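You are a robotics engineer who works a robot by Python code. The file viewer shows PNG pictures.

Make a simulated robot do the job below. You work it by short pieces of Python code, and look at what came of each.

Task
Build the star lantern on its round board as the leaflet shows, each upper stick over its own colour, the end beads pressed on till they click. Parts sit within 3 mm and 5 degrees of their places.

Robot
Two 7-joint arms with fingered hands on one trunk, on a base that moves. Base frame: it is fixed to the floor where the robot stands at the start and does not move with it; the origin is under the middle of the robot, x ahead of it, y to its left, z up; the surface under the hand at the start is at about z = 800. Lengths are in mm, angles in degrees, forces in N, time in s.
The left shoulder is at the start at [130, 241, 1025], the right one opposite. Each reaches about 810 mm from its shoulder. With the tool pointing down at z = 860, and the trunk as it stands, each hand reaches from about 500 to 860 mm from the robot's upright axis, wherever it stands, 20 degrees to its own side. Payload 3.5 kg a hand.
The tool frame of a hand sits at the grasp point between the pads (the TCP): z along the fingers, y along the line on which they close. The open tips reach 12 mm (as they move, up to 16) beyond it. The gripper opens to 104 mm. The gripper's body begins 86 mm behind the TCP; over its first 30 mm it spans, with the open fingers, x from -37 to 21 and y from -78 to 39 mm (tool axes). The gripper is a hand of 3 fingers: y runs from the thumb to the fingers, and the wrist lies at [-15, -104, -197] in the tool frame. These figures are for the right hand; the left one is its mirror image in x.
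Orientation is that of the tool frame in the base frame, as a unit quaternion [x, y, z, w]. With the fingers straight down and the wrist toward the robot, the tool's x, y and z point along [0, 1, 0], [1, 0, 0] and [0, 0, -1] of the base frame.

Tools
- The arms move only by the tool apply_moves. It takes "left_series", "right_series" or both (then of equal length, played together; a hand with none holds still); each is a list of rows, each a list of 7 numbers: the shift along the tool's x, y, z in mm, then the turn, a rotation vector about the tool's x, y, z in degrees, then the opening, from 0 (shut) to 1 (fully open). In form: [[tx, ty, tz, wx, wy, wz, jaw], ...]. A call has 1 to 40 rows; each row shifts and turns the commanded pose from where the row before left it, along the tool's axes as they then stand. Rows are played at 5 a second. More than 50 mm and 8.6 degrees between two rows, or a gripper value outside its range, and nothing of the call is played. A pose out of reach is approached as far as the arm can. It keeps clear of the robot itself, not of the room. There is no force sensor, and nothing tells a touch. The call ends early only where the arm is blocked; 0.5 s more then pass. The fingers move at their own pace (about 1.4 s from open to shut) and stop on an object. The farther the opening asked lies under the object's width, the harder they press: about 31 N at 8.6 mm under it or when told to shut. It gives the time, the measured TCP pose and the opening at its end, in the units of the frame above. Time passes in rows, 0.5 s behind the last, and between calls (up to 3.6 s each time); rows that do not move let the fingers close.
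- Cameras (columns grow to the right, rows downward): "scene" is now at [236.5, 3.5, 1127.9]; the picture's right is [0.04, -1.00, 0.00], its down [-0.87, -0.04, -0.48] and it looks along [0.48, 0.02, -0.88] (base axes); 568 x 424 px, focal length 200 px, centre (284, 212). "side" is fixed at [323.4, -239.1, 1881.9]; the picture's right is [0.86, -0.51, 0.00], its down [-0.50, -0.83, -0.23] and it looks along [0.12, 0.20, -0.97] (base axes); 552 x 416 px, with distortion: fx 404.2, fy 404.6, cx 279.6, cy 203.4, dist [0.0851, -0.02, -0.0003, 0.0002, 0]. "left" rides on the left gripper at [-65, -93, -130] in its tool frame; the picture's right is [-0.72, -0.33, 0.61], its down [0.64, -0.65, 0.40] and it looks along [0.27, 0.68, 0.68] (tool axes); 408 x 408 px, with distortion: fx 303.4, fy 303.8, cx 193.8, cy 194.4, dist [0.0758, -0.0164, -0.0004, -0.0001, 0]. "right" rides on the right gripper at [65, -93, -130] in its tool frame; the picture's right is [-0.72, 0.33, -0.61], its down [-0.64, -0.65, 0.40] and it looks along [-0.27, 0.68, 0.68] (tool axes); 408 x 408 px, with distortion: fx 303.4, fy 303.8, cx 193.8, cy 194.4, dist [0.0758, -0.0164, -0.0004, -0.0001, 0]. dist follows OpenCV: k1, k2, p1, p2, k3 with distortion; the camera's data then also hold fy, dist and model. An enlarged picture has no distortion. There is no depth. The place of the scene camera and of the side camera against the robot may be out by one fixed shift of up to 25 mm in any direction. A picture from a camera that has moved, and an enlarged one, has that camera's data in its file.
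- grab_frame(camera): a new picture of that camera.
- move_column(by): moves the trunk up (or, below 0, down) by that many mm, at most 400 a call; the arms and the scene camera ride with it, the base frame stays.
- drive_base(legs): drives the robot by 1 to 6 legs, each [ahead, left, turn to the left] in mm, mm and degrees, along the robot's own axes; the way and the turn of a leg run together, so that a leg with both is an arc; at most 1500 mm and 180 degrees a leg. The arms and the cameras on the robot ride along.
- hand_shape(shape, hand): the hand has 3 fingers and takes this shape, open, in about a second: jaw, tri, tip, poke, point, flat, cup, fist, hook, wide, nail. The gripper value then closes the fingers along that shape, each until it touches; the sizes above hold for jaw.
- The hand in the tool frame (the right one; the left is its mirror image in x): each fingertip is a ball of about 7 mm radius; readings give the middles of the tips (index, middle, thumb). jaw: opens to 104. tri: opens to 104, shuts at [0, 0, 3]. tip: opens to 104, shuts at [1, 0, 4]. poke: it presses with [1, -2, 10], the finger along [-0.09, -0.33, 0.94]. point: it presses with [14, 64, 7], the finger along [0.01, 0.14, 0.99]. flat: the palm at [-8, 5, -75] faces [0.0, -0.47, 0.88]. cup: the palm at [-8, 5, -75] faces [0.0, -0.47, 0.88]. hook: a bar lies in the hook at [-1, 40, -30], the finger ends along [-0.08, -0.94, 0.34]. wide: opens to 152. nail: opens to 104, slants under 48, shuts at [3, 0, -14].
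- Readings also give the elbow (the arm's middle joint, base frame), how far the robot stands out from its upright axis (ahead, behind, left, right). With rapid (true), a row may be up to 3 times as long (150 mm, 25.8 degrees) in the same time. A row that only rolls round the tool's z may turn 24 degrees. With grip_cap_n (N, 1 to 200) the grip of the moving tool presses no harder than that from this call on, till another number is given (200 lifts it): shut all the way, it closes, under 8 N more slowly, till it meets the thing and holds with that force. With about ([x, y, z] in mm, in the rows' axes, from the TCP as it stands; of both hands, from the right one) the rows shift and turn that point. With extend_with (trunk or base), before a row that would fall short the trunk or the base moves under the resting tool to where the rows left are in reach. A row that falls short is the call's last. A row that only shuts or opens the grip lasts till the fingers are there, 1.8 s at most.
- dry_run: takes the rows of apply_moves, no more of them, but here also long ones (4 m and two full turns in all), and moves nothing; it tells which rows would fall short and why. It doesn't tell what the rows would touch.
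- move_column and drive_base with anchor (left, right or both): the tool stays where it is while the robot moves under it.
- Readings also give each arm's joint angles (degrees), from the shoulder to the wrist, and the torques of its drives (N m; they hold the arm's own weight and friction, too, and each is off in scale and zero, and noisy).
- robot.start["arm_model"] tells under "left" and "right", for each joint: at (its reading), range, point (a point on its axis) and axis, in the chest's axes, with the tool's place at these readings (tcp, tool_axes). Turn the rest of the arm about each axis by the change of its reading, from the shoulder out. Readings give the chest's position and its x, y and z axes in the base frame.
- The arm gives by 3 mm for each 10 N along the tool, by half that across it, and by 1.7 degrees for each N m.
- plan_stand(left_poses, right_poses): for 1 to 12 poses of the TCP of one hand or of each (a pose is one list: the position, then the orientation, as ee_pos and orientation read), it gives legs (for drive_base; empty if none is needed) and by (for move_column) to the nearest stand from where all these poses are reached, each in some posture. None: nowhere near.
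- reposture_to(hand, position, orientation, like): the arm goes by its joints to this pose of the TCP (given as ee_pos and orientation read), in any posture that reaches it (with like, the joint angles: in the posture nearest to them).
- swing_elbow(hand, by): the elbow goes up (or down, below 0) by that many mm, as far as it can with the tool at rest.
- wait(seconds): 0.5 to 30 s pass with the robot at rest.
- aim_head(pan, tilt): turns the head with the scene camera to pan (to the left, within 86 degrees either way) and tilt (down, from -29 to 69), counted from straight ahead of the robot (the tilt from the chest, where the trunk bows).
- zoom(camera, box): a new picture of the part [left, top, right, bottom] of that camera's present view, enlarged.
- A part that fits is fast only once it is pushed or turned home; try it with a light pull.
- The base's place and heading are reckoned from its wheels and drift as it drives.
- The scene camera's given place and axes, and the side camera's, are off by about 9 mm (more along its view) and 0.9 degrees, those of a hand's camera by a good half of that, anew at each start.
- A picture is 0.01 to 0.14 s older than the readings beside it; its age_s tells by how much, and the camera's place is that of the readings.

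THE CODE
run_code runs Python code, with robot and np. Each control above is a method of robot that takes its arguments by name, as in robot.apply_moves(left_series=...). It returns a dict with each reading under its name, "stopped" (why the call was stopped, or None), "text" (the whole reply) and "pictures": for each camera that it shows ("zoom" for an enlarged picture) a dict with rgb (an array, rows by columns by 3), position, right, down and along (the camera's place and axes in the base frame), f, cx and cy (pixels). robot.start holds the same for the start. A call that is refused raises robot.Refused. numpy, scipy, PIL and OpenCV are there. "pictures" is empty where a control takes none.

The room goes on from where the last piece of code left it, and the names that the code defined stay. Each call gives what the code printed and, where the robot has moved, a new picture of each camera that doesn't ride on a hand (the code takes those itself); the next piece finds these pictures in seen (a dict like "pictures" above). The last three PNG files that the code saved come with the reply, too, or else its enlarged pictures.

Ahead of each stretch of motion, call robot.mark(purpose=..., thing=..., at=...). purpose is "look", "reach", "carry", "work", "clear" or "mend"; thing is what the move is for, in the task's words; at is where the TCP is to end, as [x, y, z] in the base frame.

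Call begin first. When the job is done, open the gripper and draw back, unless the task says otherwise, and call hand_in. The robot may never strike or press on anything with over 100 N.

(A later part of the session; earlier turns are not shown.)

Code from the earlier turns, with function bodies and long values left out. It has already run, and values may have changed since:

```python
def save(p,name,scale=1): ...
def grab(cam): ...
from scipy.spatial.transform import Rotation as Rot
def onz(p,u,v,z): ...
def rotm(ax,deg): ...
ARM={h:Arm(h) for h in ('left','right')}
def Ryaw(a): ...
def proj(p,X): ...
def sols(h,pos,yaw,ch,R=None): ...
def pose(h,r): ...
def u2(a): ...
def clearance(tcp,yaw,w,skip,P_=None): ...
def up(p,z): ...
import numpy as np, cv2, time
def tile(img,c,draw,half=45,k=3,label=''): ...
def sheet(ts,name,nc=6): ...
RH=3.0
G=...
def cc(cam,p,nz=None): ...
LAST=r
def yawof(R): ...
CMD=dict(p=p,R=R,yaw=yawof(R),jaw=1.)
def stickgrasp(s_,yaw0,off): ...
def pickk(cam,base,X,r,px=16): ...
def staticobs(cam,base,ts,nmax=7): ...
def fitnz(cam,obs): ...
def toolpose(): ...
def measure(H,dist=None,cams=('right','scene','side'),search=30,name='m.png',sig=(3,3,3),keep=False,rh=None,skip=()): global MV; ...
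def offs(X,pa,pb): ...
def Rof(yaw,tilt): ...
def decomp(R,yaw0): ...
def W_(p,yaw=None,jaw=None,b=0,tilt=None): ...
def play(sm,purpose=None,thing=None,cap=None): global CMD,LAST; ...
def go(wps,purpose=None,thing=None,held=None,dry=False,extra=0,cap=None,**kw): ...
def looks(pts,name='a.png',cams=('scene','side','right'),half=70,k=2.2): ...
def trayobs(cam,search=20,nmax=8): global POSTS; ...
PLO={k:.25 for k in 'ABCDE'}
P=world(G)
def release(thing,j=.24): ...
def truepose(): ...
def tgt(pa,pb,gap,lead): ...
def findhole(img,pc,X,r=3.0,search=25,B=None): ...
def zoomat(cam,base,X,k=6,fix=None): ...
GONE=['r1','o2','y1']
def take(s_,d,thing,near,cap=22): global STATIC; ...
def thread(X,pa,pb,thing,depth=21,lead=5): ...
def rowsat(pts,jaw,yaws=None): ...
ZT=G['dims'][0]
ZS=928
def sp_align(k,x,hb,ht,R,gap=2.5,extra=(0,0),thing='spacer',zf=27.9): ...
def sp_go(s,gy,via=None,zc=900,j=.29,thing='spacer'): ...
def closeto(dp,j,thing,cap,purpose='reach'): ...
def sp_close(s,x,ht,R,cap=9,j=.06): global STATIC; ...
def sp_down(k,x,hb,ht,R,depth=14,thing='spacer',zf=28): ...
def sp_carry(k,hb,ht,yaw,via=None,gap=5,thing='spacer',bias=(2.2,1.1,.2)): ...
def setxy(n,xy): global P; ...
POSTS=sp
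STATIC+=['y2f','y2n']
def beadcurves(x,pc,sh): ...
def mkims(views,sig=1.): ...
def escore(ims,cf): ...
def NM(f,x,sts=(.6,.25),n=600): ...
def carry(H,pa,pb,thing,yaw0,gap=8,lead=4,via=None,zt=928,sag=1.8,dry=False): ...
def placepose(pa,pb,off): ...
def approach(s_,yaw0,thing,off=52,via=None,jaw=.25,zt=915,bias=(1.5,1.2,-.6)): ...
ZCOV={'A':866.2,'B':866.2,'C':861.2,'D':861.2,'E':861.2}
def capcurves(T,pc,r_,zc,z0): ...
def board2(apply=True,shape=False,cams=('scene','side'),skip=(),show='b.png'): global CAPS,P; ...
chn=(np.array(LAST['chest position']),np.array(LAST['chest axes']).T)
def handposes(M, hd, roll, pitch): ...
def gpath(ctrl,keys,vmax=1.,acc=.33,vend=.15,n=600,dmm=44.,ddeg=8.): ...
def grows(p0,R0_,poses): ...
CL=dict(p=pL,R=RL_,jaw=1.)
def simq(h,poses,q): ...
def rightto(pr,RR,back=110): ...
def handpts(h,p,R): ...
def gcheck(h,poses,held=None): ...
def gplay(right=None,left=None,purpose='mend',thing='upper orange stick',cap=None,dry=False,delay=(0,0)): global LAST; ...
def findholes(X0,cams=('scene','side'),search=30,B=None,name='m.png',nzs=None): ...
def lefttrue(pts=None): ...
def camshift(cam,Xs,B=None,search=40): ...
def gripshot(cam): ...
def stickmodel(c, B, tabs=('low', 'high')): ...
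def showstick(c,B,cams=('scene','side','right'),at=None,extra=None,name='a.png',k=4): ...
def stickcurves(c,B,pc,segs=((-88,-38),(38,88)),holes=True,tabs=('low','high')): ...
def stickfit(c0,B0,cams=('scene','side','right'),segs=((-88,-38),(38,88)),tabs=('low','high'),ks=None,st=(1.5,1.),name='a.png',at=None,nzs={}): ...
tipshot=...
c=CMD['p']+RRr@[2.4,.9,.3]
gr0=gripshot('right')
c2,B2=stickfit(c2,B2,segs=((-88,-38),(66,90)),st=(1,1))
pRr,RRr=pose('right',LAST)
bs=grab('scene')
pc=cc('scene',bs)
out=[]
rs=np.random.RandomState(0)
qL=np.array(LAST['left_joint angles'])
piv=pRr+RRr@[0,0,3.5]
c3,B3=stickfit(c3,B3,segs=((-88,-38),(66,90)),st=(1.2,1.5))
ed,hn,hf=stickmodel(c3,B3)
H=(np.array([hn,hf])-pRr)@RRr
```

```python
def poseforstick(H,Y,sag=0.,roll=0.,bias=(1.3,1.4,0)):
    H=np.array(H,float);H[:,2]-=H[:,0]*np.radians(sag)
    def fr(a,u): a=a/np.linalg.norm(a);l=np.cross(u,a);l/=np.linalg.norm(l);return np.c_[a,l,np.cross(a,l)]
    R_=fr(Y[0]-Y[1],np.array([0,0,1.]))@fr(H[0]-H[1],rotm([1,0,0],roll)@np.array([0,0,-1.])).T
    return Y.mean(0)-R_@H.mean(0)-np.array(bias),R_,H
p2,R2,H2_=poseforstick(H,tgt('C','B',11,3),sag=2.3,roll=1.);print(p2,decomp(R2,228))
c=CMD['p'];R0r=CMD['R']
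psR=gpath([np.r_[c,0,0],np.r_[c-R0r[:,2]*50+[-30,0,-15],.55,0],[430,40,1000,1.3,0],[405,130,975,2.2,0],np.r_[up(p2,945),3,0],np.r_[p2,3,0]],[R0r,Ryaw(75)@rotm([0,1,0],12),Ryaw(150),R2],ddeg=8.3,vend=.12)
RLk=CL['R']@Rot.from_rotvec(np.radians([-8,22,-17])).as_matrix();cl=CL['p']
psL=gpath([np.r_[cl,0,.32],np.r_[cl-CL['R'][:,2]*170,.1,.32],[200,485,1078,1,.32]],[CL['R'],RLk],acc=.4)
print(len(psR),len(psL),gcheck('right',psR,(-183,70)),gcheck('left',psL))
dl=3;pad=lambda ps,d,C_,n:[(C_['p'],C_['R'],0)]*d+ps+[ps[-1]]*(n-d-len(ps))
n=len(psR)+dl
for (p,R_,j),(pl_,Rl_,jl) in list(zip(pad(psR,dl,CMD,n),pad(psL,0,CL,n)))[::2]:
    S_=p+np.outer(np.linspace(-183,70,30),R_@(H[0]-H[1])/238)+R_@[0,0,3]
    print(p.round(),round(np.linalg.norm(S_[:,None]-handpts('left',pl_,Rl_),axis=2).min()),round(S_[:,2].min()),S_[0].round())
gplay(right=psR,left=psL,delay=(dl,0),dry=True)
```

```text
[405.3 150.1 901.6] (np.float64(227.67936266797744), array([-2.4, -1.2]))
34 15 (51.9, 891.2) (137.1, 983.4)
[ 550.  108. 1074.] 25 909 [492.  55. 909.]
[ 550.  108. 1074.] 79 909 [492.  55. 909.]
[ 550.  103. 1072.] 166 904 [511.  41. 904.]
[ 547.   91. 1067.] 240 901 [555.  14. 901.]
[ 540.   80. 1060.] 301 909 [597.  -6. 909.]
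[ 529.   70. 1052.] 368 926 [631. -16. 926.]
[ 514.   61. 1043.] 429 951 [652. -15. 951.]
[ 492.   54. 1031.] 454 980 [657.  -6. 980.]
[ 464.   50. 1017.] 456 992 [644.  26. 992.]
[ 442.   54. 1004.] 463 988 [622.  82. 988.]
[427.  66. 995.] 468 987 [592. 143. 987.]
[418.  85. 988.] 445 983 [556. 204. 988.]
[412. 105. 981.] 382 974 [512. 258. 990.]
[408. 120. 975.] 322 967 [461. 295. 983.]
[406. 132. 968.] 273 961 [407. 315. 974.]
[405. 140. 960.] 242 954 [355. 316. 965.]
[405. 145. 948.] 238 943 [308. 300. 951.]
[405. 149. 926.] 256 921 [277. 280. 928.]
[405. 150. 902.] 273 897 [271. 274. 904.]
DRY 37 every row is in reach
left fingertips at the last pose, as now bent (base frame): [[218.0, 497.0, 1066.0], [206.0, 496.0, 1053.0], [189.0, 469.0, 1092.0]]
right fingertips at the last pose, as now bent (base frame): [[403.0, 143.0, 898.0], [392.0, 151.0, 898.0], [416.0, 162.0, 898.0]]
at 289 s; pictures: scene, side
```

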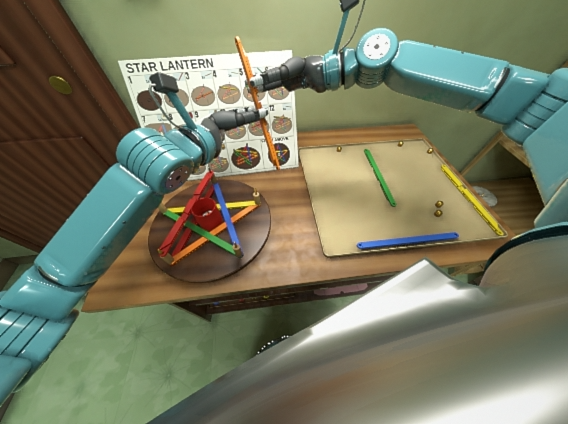

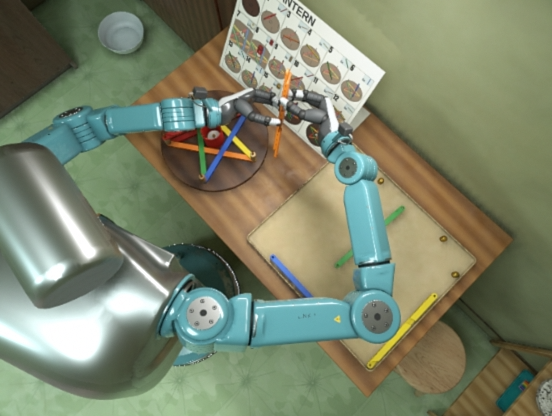

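```python
r=gplay(right=psR,left=psL,delay=(dl,0),purpose='carry')
y_,t_=decomp(CMD['R'],228);CMD['yaw']=y_;CMD['tilt']=t_;print(np.abs(Rof(y_,t_)-CMD['R']).max())
X,H=measure(H2_,237.8,search=75,sig=(3,5,6))
e=offs(X,'C','B')
save(np.hstack([gripshot('right'),grab('left')['rgb']]),'b.png')
```

```text
right rows 37 t 296.8 stopped None cmd [405.35 150.09 901.62] meas-cmd [ 2.25  1.71 -0.82] [-0.14  0.21 -0.29] w 6.4 
  tips [[1.1, 9.0, 5.1], [-10.7, 10.2, 3.1], [-3.0, -13.7, 3.8]] q [104.4, 1.3, -103.6, 58.9, 123.7, -110.4, -136.0] elbow [428.7, -26.4, 1136.1]
left rows 37 t 296.8 stopped None cmd [ 200.  485. 1078.] meas-cmd [ 0.5  0.8 -0.8] [ 0.09 -0.03  0.32] w 33.9 
  tips [[-6.2, 22.5, 4.2], [11.4, 24.6, 3.5], [-0.5, -24.4, 2.8]] q [61.0, 87.5, -32.9, 103.3, 122.0, -70.7, 71.3] elbow [-201.3, 477.7, 1126.5]
4.440892098500626e-16
  right ['B', 'C', 'b2f', 'h0', 'h1'] max 2.3 [ 0.55  0.65  1.54 -0.1  -0.07 -0.08]
  scene ['C', 'D', 'E', 'b2f', 'g1n', 'g1f', 'b2n', 'h0', 'h1'] max 2.6 [ 0.08  0.08 -0.02  0.01  0.02  0.  ]
  side ['D', 'E', 'h1'] max 2.0 [0. 0. 0. 0. 0. 0.]
  world [[453.8, 111.98, 899.46], [276.76, 270.72, 893.17]] sd [[0.2, 0.18, 0.37], [0.12, 0.1, 0.43]] 
  tool [[60.8, -1.3, 5.59], [-177.01, 2.01, 1.25]]
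hole - post tip [[0.41, 2.36, 19.26], [-1.57, 0.23, 12.97]]
at 297 s; pictures: scene, side, m.png, b.png
```

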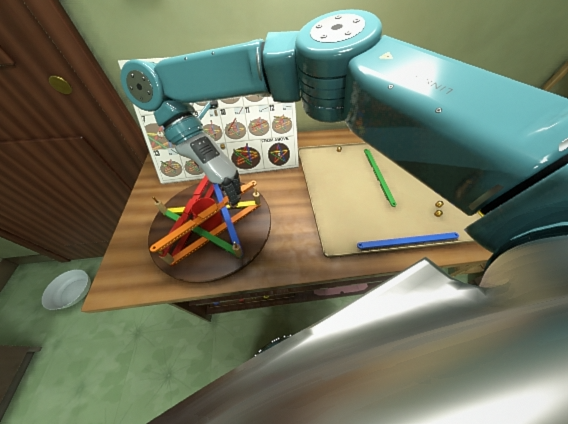

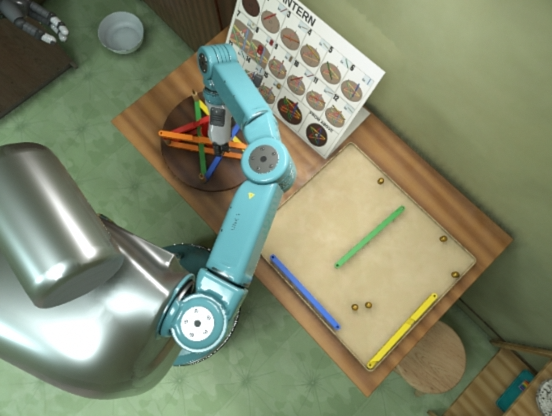

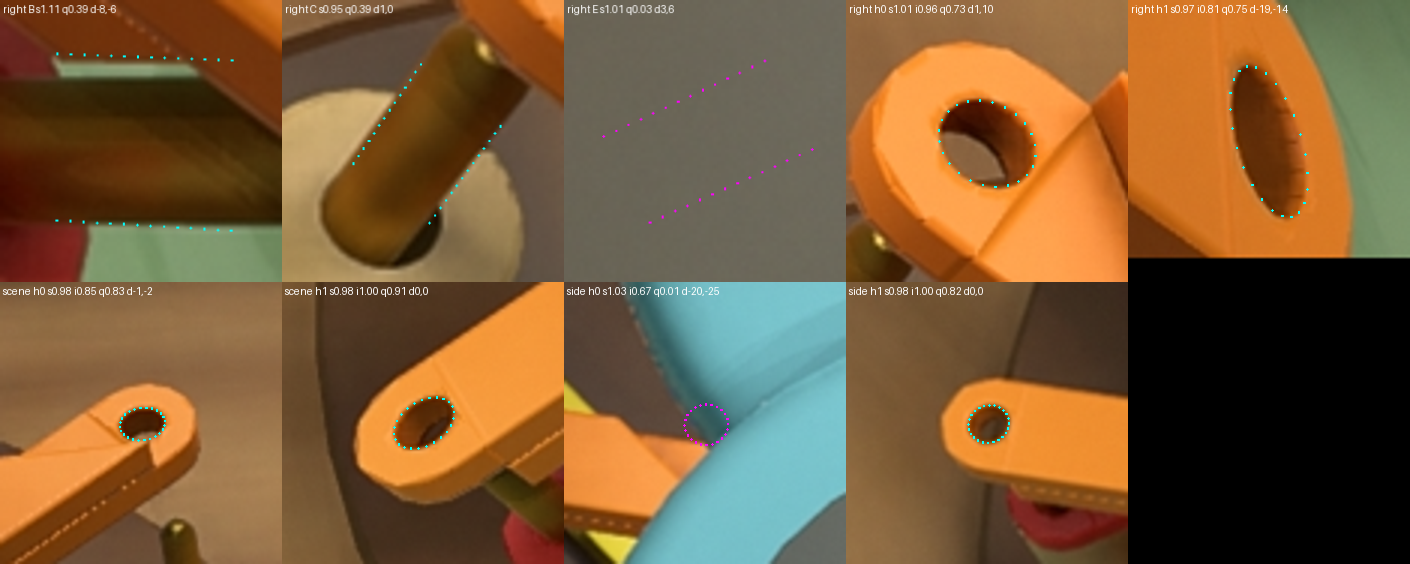

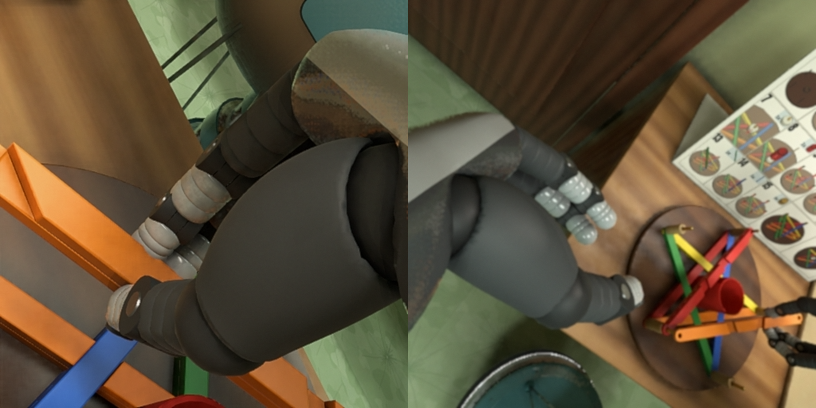

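```python
thread(X,'C','B','upper orange stick',depth=16.5,lead=3)
looks([P['Ct']-[0,0,6],P['Bt']-[0,0,6]],cams=('right','scene','side','left'),half=70,k=2.2)
```

```text
[ 0.1 -1.8 -3.4] 226.98561008923542 [-1.9 -0.6]
rows 8 t 298.6 stopped None | cmd [405.48 148.24 879.7 ] 226.99 meas-cmd [ 1.72  1.16 -1.2 ] [ 0.12  0.05 -0.06] w 6.4 
  tips [[1.1, 9.0, 5.1], [-10.7, 10.2, 3.1], [-3.0, -13.7, 3.8]] q [101.9, 2.2, -103.6, 59.4, 122.0, -108.2, -136.5] chest [38.5, -11.8, 1130.4]
at 299 s; pictures: scene, side, a.png
```

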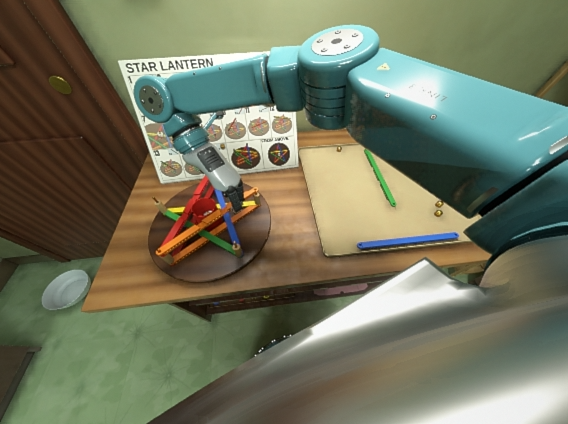

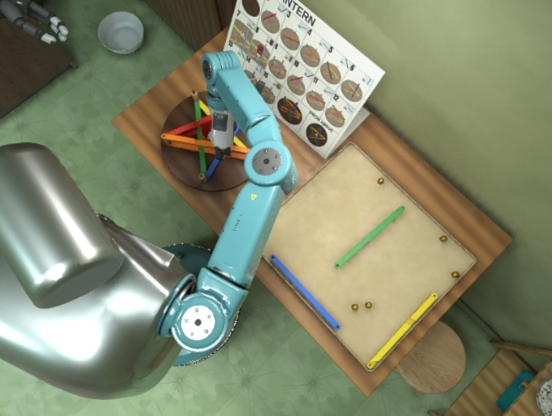

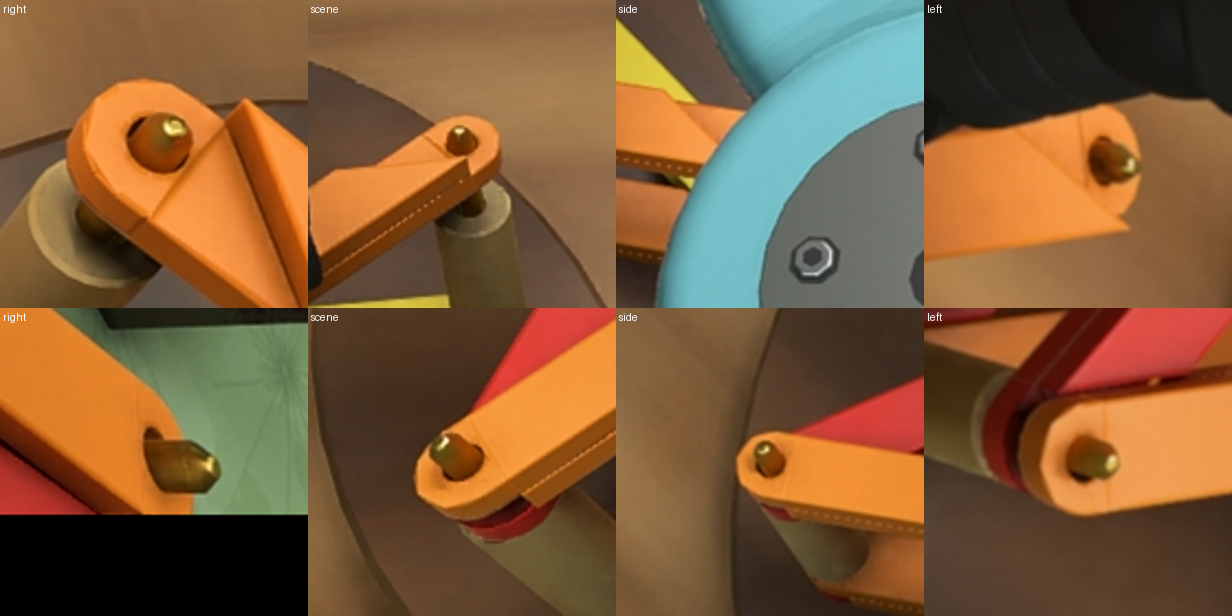

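```python
d_=(P['Bb']-P['Cb'])/237.76;t=CMD['tilt']+np.cross([0,0,1.],d_)[:2]*-1.2
go([W_(CMD['p']+[0,0,-4],b=2),W_(CMD['p']+[0,0,-8.2],tilt=t)],'carry','upper orange stick',acc=3,vmax=4)
release('upper orange stick',.22)
looks([P['Ct']-[0,0,12],P['Bt']-[0,0,12]],cams=('right','scene','side','left'),half=70,k=2.2)
```

```text
rows 4 t 299.8 stopped None | cmd [405.48 148.24 871.5 ] 226.99 meas-cmd [ 1.72  0.86 -1.7 ] [ 0.32 -0.13 -0.06] w 6.4 
  tips [[1.1, 9.0, 5.1], [-10.7, 10.2, 3.1], [-3.0, -13.7, 3.8]] q [100.9, 2.8, -103.4, 59.7, 121.3, -107.0, -137.2] chest [38.6, -11.9, 1130.4]
rows 1 t 301.1 stopped None | cmd [405.48 148.24 871.5 ] 226.99 meas-cmd [ 1.72  0.76 -1.6 ] [ 0.32 -0.13 -0.06] w 22.0 
  tips [[4.0, 17.7, 4.0], [-10.6, 18.0, 4.0], [-0.2, -19.6, 3.1]] q [100.9, 2.8, -103.4, 59.7, 121.3, -107.0, -137.2] chest [38.6, -11.8, 1130.4]
at 301 s; pictures: scene, side, a.png
```

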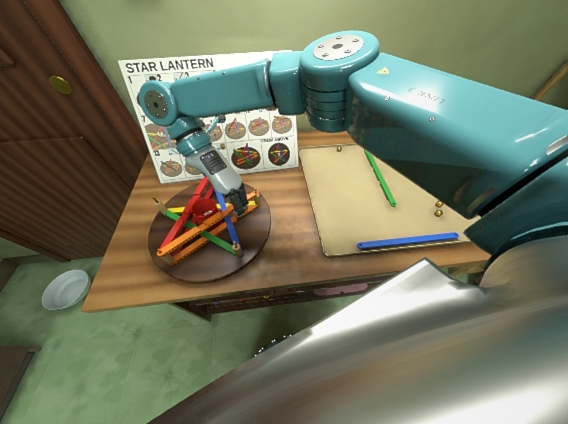

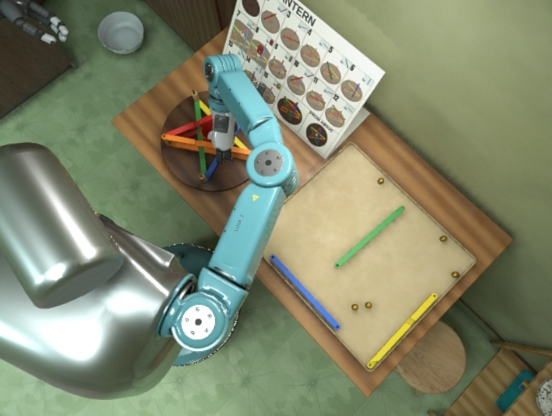

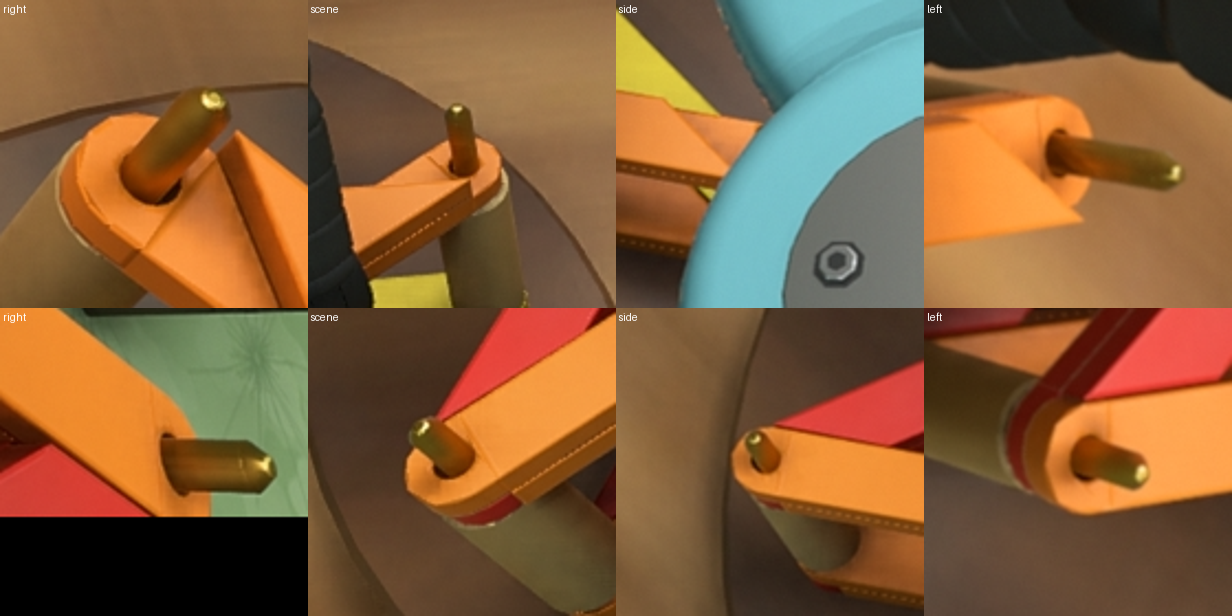

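```python
ZCOV.update(B=871.2,C=866.2);PLO['B']=.88;PLO['C']=.80
gp,gy=stickgrasp('y2',102,54);print(gp,gy)
ax=u2(gy+90);ay=u2(gy);m_=up((P['y2f']+P['y2n'])/2,ZT)
ts=[]
for cam in ('side','scene'):
    b=grab(cam)
    for s in (-54,54):
        X=m_+ax*s;z=zoomat(cam,b,X+[0,0,5],k=8);pc=cc(cam,z);cur=[]
        for lat,col in ((-7,(0,255,255)),(-17,(255,0,255)),(-27,(255,0,0))):
            cur.append((proj(pc,np.array([X+ax*t+ay*lat+[0,0,10] for t in np.linspace(-25,25,14)])),col))
        ts.append(tile(z['rgb'],proj(pc,X-ay*12+[0,0,8])[0],cur,half=110,k=2,label='%s %d'%(cam,s)))
sheet(ts,'a.png',2)
```

```text
[ 486.3 -480.5  804.5] 102.14176083050097
at 301 s; pictures: a.png
```

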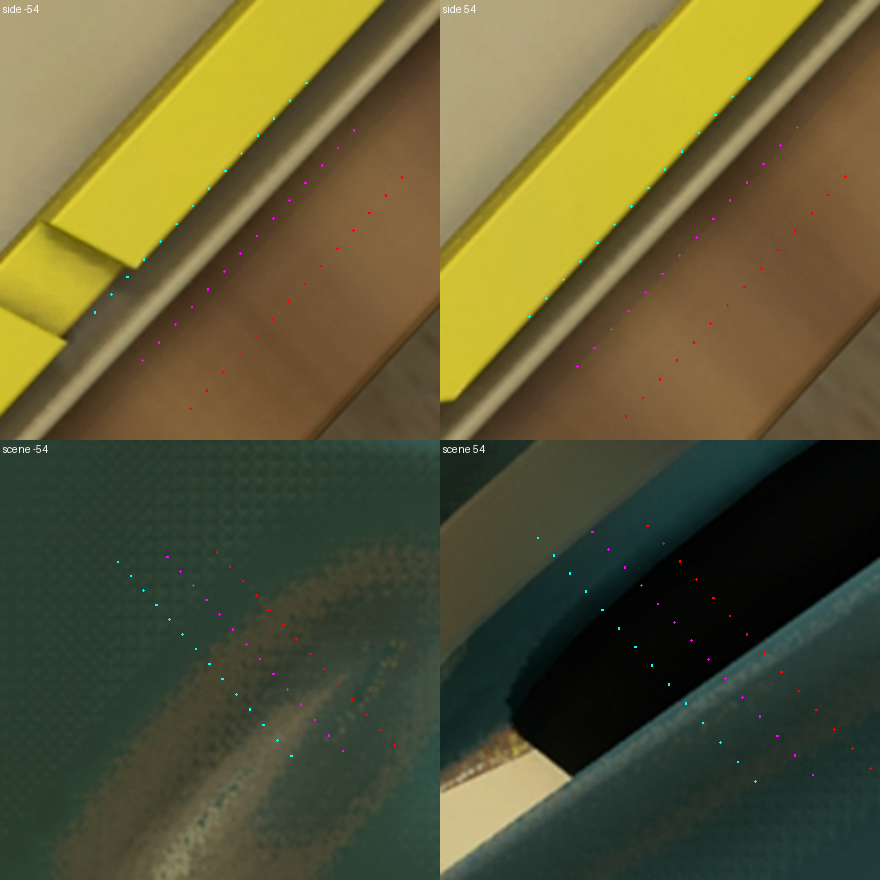

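```python
gp,gy=stickgrasp('y2',102,54);ay=u2(gy)
g0_=up(gp-21.5*ay,830.)
c=CMD['p'];g=g0_-np.array([1.3,1.0,-1.])
go([W_(up(c,898),jaw=CMD['jaw'],b=8),W_(up(c,ZS),tilt=[0,0],b=26),W_([500,-150,ZS],135,b=150),W_(up(g,905),gy,.25,b=55),W_(g,gy,.25)],'reach','upper yellow stick',vend=5)
tp,tR=truepose();print('off',(tp-g0_)@tR,tp-g0_)
tipshot('right',tp,tR,LAST['right_fingertips'],('right','scene','side'),up(gp,815))
```

```text
rows 27 t 306.8 stopped None | cmd [ 489.56 -502.5   831.  ] 102.14 meas-cmd [ 0.54  1.2  -0.1 ] [ 0.22  0.14 -0.08] w 24.3 
  tips [[6.1, 18.7, 4.3], [-12.2, 20.5, 4.0], [0.0, -19.9, 2.4]] q [116.1, 109.1, -118.1, 58.2, 125.0, -95.5, -122.7] chest [37.6, -12.0, 1130.0]
static ['y2n', 'b2n', 'y2f', 'g1n', 'b2f'] [-0.98 -0.59 -0.    0.01 -0.12 -0.03] 0.7 true [ 489.12 -501.89  830.9 ] true-cmd [-0.44  0.61 -0.1 ]
off [ 1.8 -0.  -0.9] [-1.7 -0.4  0.9]
at 307 s; pictures: scene, side, b.png
```

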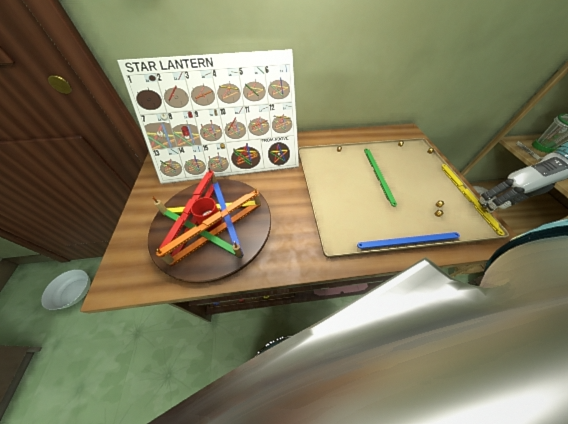

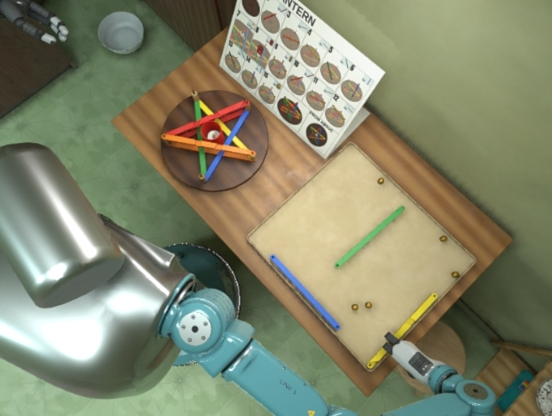

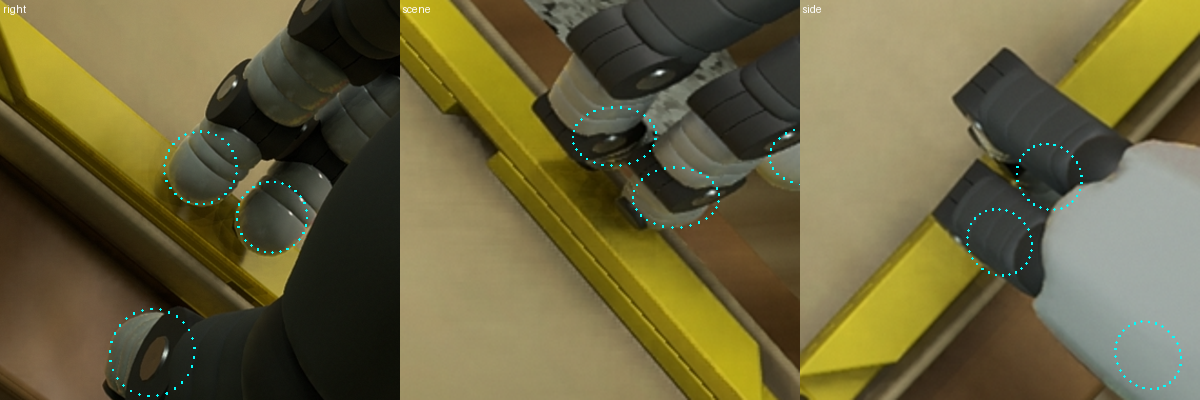

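```python
c=CMD['p']+[0,0,-5.5]
pts=[c+[0,0,2],c]+[c+ay*s for s in (2,7,13,19,24,27)]
play(rowsat(pts,.25),'reach','upper yellow stick')
STATIC=[n for n in STATIC if not n.startswith('y2')]
XY_=findholes(np.array([P['y2n']+ay*26,P['y2f']+ay*26]),cams=('scene','side','right'),search=60)
print((XY_-[P['y2n'],P['y2f']])@Ryaw(gy))
tp,tR=truepose()
tipshot('right',tp,tR,LAST['right_fingertips'],('right','scene','side'),up(gp+ay*26,815))
```

```text
rows 8 t 308.6 stopped None | cmd [ 483.88 -476.1   825.5 ] 102.14 meas-cmd [-0.18  0.4  -1.1 ] [ 0.1   0.13 -0.08] w 24.7 
  tips [[6.7, 19.4, 3.7], [-11.8, 19.8, 3.6], [0.0, -19.9, 2.4]] q [116.8, 112.8, -117.0, 68.4, 122.8, -92.2, -116.6] chest [37.6, -12.0, 1130.0]
2 [ 423.2 -494.3  809.5] 2.56
2 [ 655.6 -444.3  814.5] 2.56
[[-0.2 -0.2  0.1]
 [-0.2 -0.2  0.1]]
static ['b2n', 'b2f'] [ 1.39 -0.13 -0.1   0.07 -0.   -0.05] 0.1 true [ 485.09 -475.83  824.3 ] true-cmd [ 1.21  0.27 -1.2 ]
at 309 s; pictures: scene, side, m.png, b.png
```

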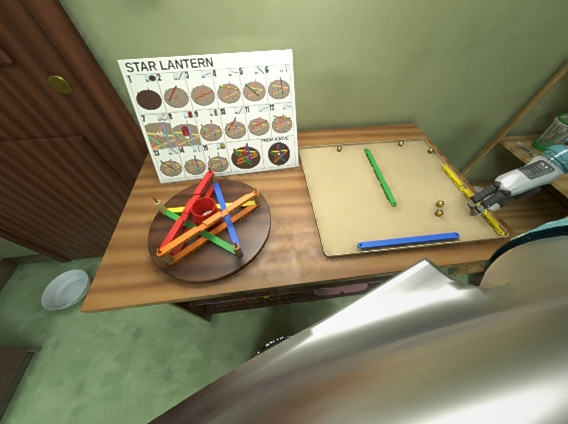

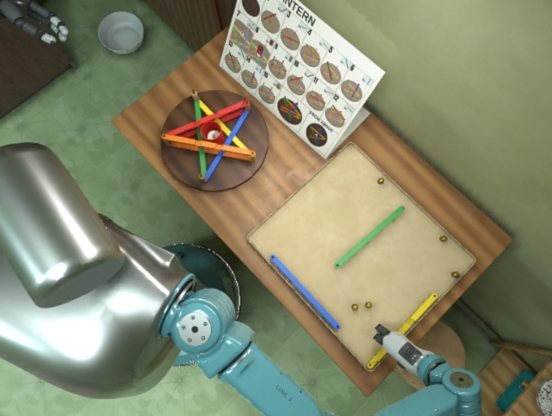

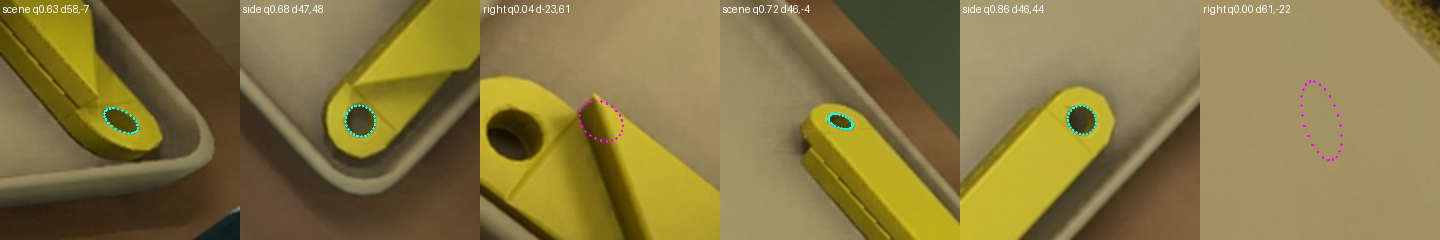

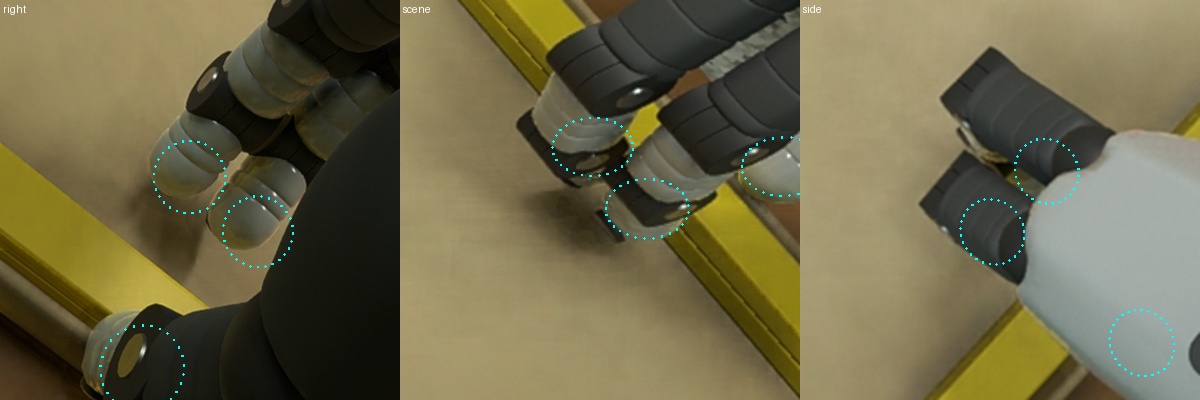

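```python
setxy('y2n',XY_[0,:2]);setxy('y2f',XY_[1,:2]);STATIC+=['y2f','y2n']
ax=u2(gy+90);m_=up((P['y2f']+P['y2n'])/2,ZT)
want=up(m_+112.5*ax+(-3+19.9)*ay,828.5)
c=CMD['p'];g=want-np.array([.3,.9,-.8])
go([W_(up(c,831.5),b=3),W_(up(g,831.5),b=2),W_(g)],'mend','upper yellow stick',acc=8,vmax=20,vend=3)
tp,tR=truepose();print('off',(tp-want)@tR)
def face(pc):
    a=np.linspace(95,114,12);l=(0.588*(a-118.9)+8.3)/0.809
    return proj(pc,np.array([m_+ax*x_+ay*y_+[0,0,10] for x_,y_ in zip(a,l)]))
ts=[];th=tp+tR@np.array([0,-19.9,2.6])
for cam in ('scene','side','right'):
    b=grab(cam);z=zoomat(cam,b,up(th,816),k=8 if cam!='right' else 3);pc=cc(cam,z);v=pc['position']-th;v/=np.linalg.norm(v);e1=np.cross([0,0,1.],v);e1/=np.linalg.norm(e1);e2=np.cross(v,e1);a=np.linspace(0,6.28,30)[:,None]
    ts.append(tile(z['rgb'],proj(pc,up(th,816))[0],[(face(pc),(255,0,255)),(proj(pc,th+7*(np.cos(a)*e1+np.sin(a)*e2)),(0,255,255))],half=110 if cam!='right' else 190,k=2 if cam!='right' else 1.15))
sheet(ts,'a.png')
```

```text
rows 8 t 310.5 stopped None | cmd [ 425.54 -477.35  829.3 ] 102.14 meas-cmd [-0.44  0.25 -0.5 ] [ 0.22  0.14 -0.08] w 24.8 
  tips [[6.7, 19.4, 3.7], [-11.8, 19.8, 3.6], [0.0, -19.9, 2.4]] q [112.1, 124.5, -111.0, 81.8, 119.8, -92.2, -114.4] chest [37.7, -12.0, 1130.0]
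static ['y2n', 'b2f'] [ 0.48  0.16  0.38  0.03 -0.01  0.01] 0.1 true [ 425.58 -476.94  829.18] true-cmd [ 0.04  0.41 -0.12]
off [ 0.4 -0.4 -0.7]
at 311 s; pictures: scene, side, a.png
```

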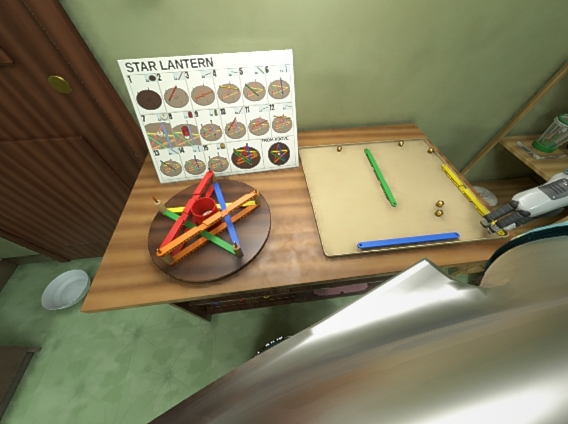

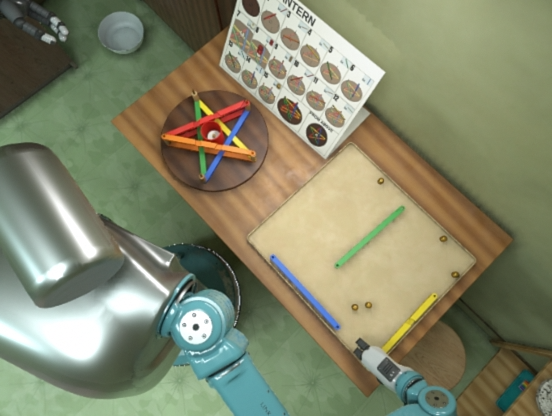

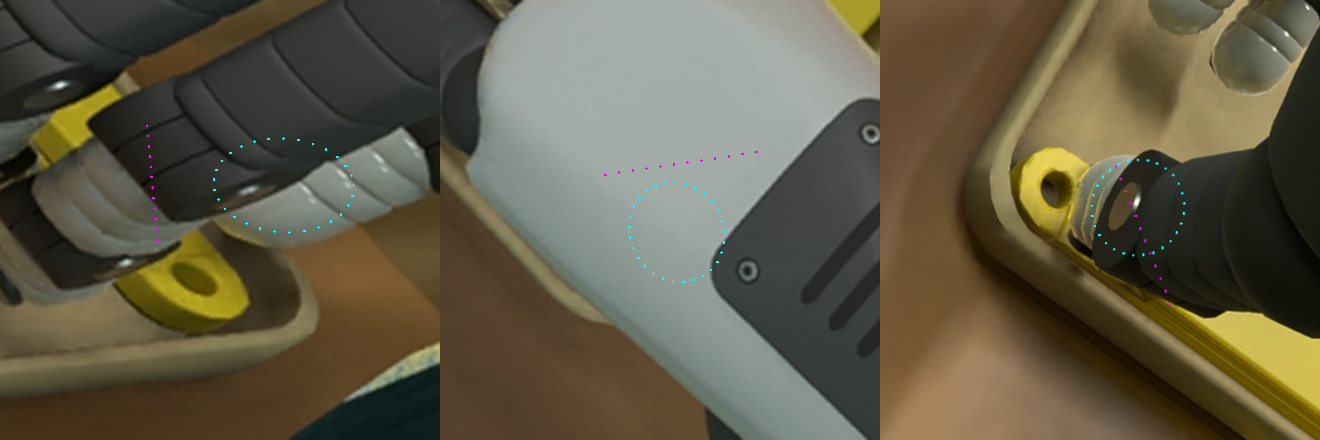

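```python
for i in range(2):
    r=robot.grab_frame(camera='right');b=r['pictures']['right']
    print([k for k in r.keys()][:30] if i==0 else '', r.get('right_ee_pos'),LAST['right_ee_pos'],toolpose()[0])
    Bc=np.c_[b['right'],b['down'],b['along']];Bt=np.array([[-0.72,0.33,-0.61],[-0.64,-0.65,0.40],[-0.27,0.68,0.68]]).T
    R_=toolpose()[1];print('by picture',np.array(b['position'])-R_@[65,-93,-130],(np.array(b['position'])-toolpose()[0])@R_,G['right'])
print((R_.T@Bc).round(3))
b0=robot.start['pictures'].get('right');
if b0: 
    p0,R0s=pose('right',robot.start);print((np.array(b0['position'])-p0)@R0s,(R0s.T@np.c_[b0['right'],b0['down'],b0['along']]).round(3))
```

```text
['stopped', 'text', 'taken', 'pictures'] None [425.1, -477.1, 828.8] [ 425.1 -477.1  828.8]
by picture [ 424.9 -477.2  827.2] [  65.2  -93.  -128.4] [ 4.3  0.3 -4.9 -0.3 -0.1  0.2]
 None [425.1, -477.1, 828.8] [ 425.1 -477.1  828.8]
by picture [ 424.9 -477.2  827.2] [  65.2  -93.  -128.4] [ 4.3  0.3 -4.9 -0.3 -0.1  0.2]
[[-0.7 -0.6 -0.3]
 [ 0.3 -0.7  0.7]
 [-0.6  0.4  0.7]]
[  65.   -93.8 -129.4] [[-0.7 -0.6 -0.3]
 [ 0.3 -0.7  0.7]
 [-0.6  0.4  0.7]]
at 311 s; pictures: none, as the robot has not moved
```

```python
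def truepose(show=True):
    global POSTS
    b=grab('right');sv=POSTS;POSTS='';o=staticobs('right',b,[],7);POSTS=sv
    nz,e=fitnz('right',o);p,R=toolpose();p=np.array(b['position'])-R@[65,-93,-130.]+nz[:3]
    with np.printoptions(precision=2): print('static',[x[1] for x in o],nz,round(e,1),'true',p,'true-cmd',p-CMD['p'],'true-read',p-toolpose()[0])
    return p,Rot.from_rotvec(np.radians(nz[3:])).as_matrix()@R
tp,tR=truepose()
c=CMD['p']+[0,0,821.6-tp[2]]-1.2*ax+.3*ay;dv=-.3*ax+.954*ay
pts=[c+[0,0,2.5],c]+[c+dv*s for s in (2,6,12,19,26,32,36,37)]
play(rowsat(pts,.25),'mend','upper yellow stick')
STATIC=[n for n in STATIC if not n.startswith('y2')]
XY_=findholes(np.array([P['y2n']+dv*32,P['y2f']-ax*8-ay*2]),cams=('scene','side'),search=60)
print((XY_-[P['y2n'],P['y2f']])@Ryaw(gy))
looks([up(CMD['p'],812)],cams=('right','scene','side'),half=190,k=1.2)
```

```text
static ['y2n', 'b2f'] [ 0.49  0.16  0.38  0.03 -0.01  0.01] 0.1 true [ 425.41 -477.02  827.57] true-cmd [-0.13  0.33 -1.73] true-read [ 0.31  0.08 -1.23]
rows 10 t 313.0 stopped None | cmd [ 430.08 -439.96  823.33] 102.14 meas-cmd [-0.98  0.86 -0.63] [ 0.11  0.01 -0.21] w 24.0 
  tips [[6.7, 19.4, 3.7], [-11.8, 19.8, 3.6], [0.9, -21.4, 2.9]] q [113.0, 125.3, -112.0, 90.0, 119.2, -87.9, -108.0] chest [38.7, -10.6, 1127.8]
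0 [ 426.1 -462.4  809.5] 0.0
2 [ 666.3 -448.4  814.3] 0.38
[[-9.6 30.5  0. ]
 [-9.6 -6.2  0.2]]
at 313 s; pictures: scene, side, m.png, a.png
```

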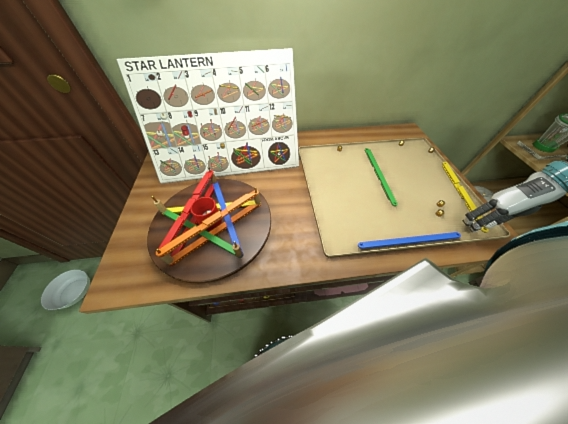

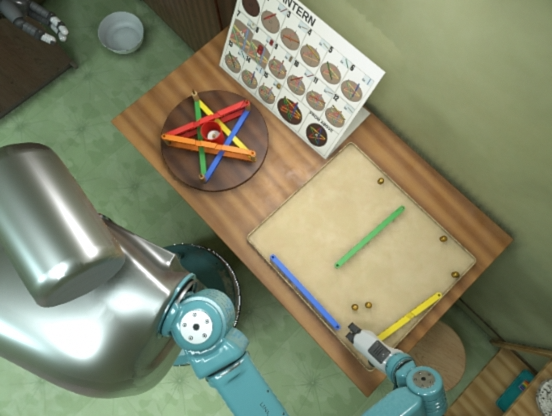

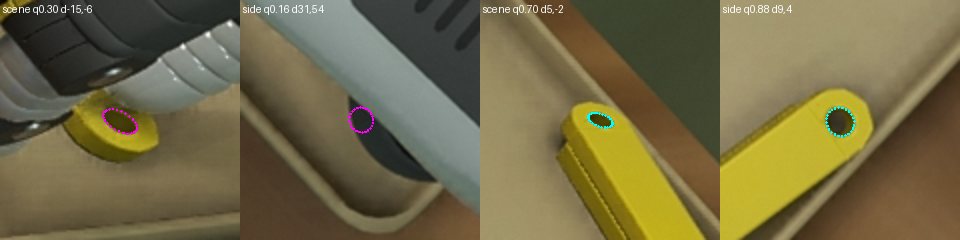

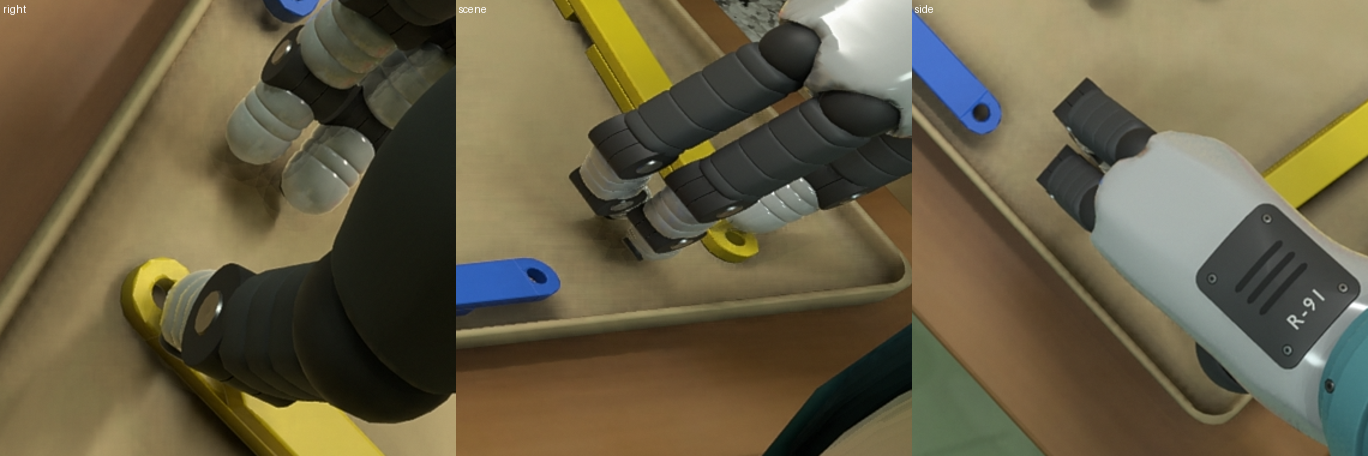

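```python
b=grab('scene');o=trayobs('scene');nz,_=fitnz('scene',o);X=XY_[0];f=lambda c,p:cc(c,p,nz)
z=zoomat('scene',b,X,k=pickk('scene',b,X,3,12),fix=f);d=findhole(z['rgb'],f('scene',z),X,RH,40)
hn=np.ravel(onz(f('scene',z),*d['uv'],809.55));print(hn,np.linalg.norm((hn-XY_[1])[:2]))
setxy('y2n',hn[:2]);setxy('y2f',XY_[1,:2]);STATIC+=['y2f','y2n']
gp,gy2=stickgrasp('y2',95,54);print(gp,gy2,'rim gap',(gp-m_)@ay+11-7,clearance(gp,gy2,26,GONE+['y2']))
c=CMD['p'];g=up(gp,820)-np.array([-.2,.5,-1.5])
go([W_(up(c-2*dv,834),b=4),W_(up(g,834),gy2,b=5),W_(g,gy2)],'reach','upper yellow stick',acc=8,vmax=20,vend=3)
tp,tR=truepose();d=up(gp,817.6)-tp;print('to go',d,d@tR,(yawof(tR)-gy2+180)%360-180)
looks([up(gp,812)],cams=('right','scene','side'),half=150,k=1.5)
```

```text
[ 428.7 -457.5  809.5] 237.7876063948992
[ 493.5 -455.   804.5] 92.20556186942319 rim gap 27.60253660163449 (np.float64(42.6), 'm', 'k4')
rows 9 t 315.1 stopped None | cmd [ 493.72 -455.53  821.5 ] 92.21 meas-cmd [ 1.28  1.33 -1.4 ] [0.23 0.   0.32] w 23.9 
  tips [[6.7, 19.4, 3.7], [-11.8, 19.8, 3.6], [0.9, -21.4, 2.9]] q [116.3, 115.3, -116.1, 74.5, 123.9, -84.6, -105.7] chest [38.8, -10.5, 1127.8]
static ['y2n', 'b2n', 'y2f', 'g1n'] [ 0.06 -0.77  0.62 -0.02  0.03  0.04] 0.4 true [ 493.7  -455.18  819.5 ] true-cmd [-0.02  0.35 -2.  ] true-read [-1.3  -0.98 -0.6 ]
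to go [-0.2  0.1 -1.9] [0.2 0.1 1.9] 0.351875020791681
at 315 s; pictures: scene, side, a.png
```

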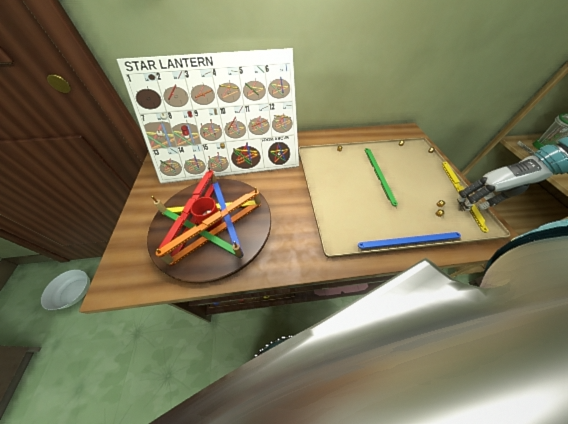

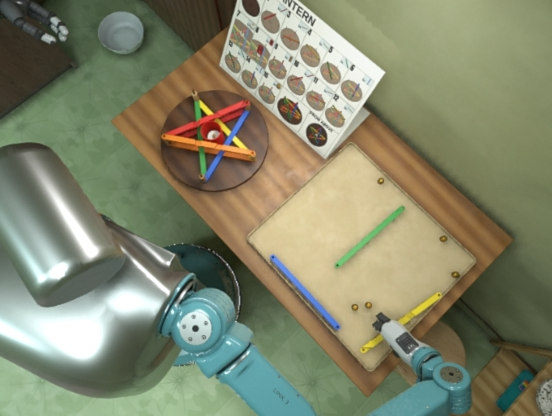

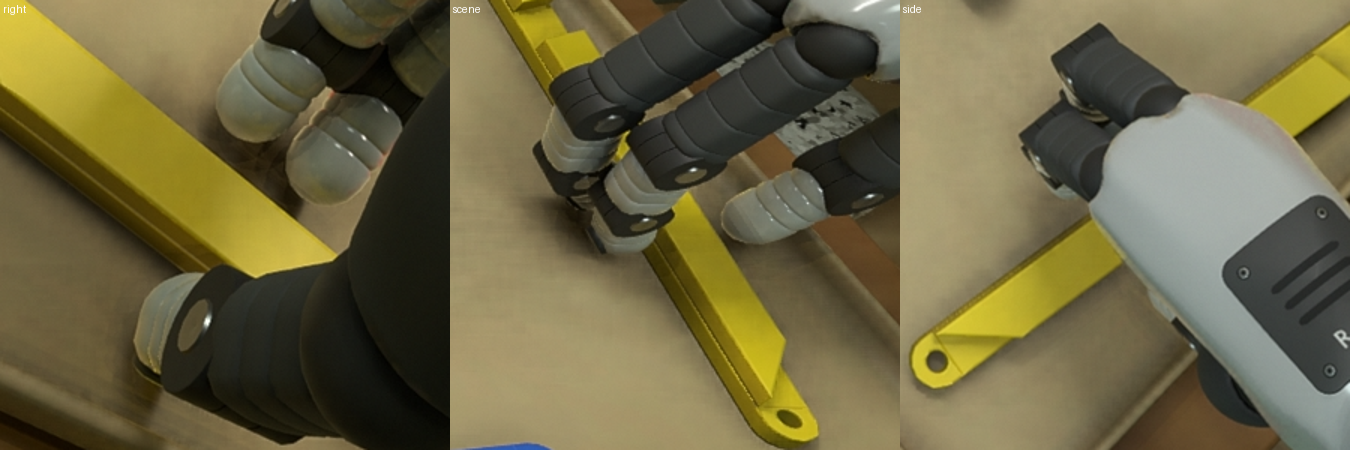

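```python
def inhand(cams=('right','scene','side'),H0=None,tabs=('low','high'),segs=((-88,-38),(68,90)),st=(1.,1.2)):
    tp,tR=truepose();H0=np.array(H0,float);X0=tp+H0@tR.T
    hz=[0 if t=='low' else 5 for t in tabs];u=-tR[:,2]
    A_=X0[0]-hz[0]*u;B_=X0[1]-hz[1]*u;a=(A_-B_)/np.linalg.norm(A_-B_);l=np.cross(u,a);l/=np.linalg.norm(l)
    b=grab('right');nzr=np.r_[tp-(np.array(b['position'])-toolpose()[1]@[65,-93,-130.]),0,0,0]
    c,B=stickfit((A_+B_)/2,np.c_[a,l,np.cross(a,l)],cams=cams,segs=segs,tabs=tabs,st=st,nzs={'right':nzr})
    ed,hn,hf=stickmodel(c,B,tabs);H=(np.array([hn,hf])-tp)@tR;ct=(c-tp)@tR;at=B[:,0]@tR
    rv=np.degrees(Rot.from_matrix(tR.T@B@np.diag([1,-1,-1])).as_rotvec())
    with np.printoptions(precision=1): print('mid-plane at grip',ct-at*ct[0]/at[0],'roll,pitch,yaw',rv,'H',H.tolist())
    return H,rv
X,H=take('y2',d,'upper yellow stick','n',cap=20)
H,rv=inhand(H0=H)
```

```text
rows 3 t 316.6 stopped None | cmd [ 493.54 -455.39  819.6 ] 92.21 meas-cmd [ 1.16  0.99 -2.8 ] [0.23 0.   0.32] w 7.4 
  tips [[6.7, 10.9, 3.8], [-10.4, 10.7, 3.2], [0.0, -12.3, 3.3]] q [116.5, 115.3, -116.7, 74.4, 124.0, -84.3, -106.0] chest [38.9, -10.5, 1127.8]
  right ['b2n', 'g1n', 'h0', 'h1'] max 0.2 [-0.23 -0.53  0.79 -0.02  0.01 -0.03]
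  scene ['A', 'B', 'C', 'D', 'E', 'b2n', 'g1n', 'g1f', 'b2f', 'h0', 'h1'] max 3.1 [ 0.13  0.18 -0.28 -0.02  0.02 -0.  ]
  side ['A', 'B', 'D', 'E', 'h0', 'h1'] max 2.5 [0. 0. 0. 0. 0. 0.]
  world [[428.5, -457.63, 810.27], [666.08, -448.3, 814.57]] sd [[0.12, 0.13, 0.23], [0.14, 0.16, 0.32]] 
  tool [[66.02, 0.14, 7.33], [-171.73, -0.84, 2.99]]
static ['b2n', 'g1n'] [-0.32 -0.22  0.49  0.03  0.01 -0.08] 0.1 true [ 493.61 -454.94  816.87] true-cmd [ 0.07  0.45 -2.73] true-read [-1.09 -0.54  0.07]
shift [-0.74  0.06  0.85] roll,pitch,yaw 1.751738859393701 -0.03365904908705877 0.039030590442823684
mid-plane at grip [ 0.  -0.2  6.6] roll,pitch,yaw [1.8 0.2 0.2] H [[65.28366402010558, -0.010509386629491461, 6.41361752792172], [-172.49086774470197, -0.6741302369279029, 2.2125163159125387]]
at 317 s; pictures: scene, side, m.png, a.png
```

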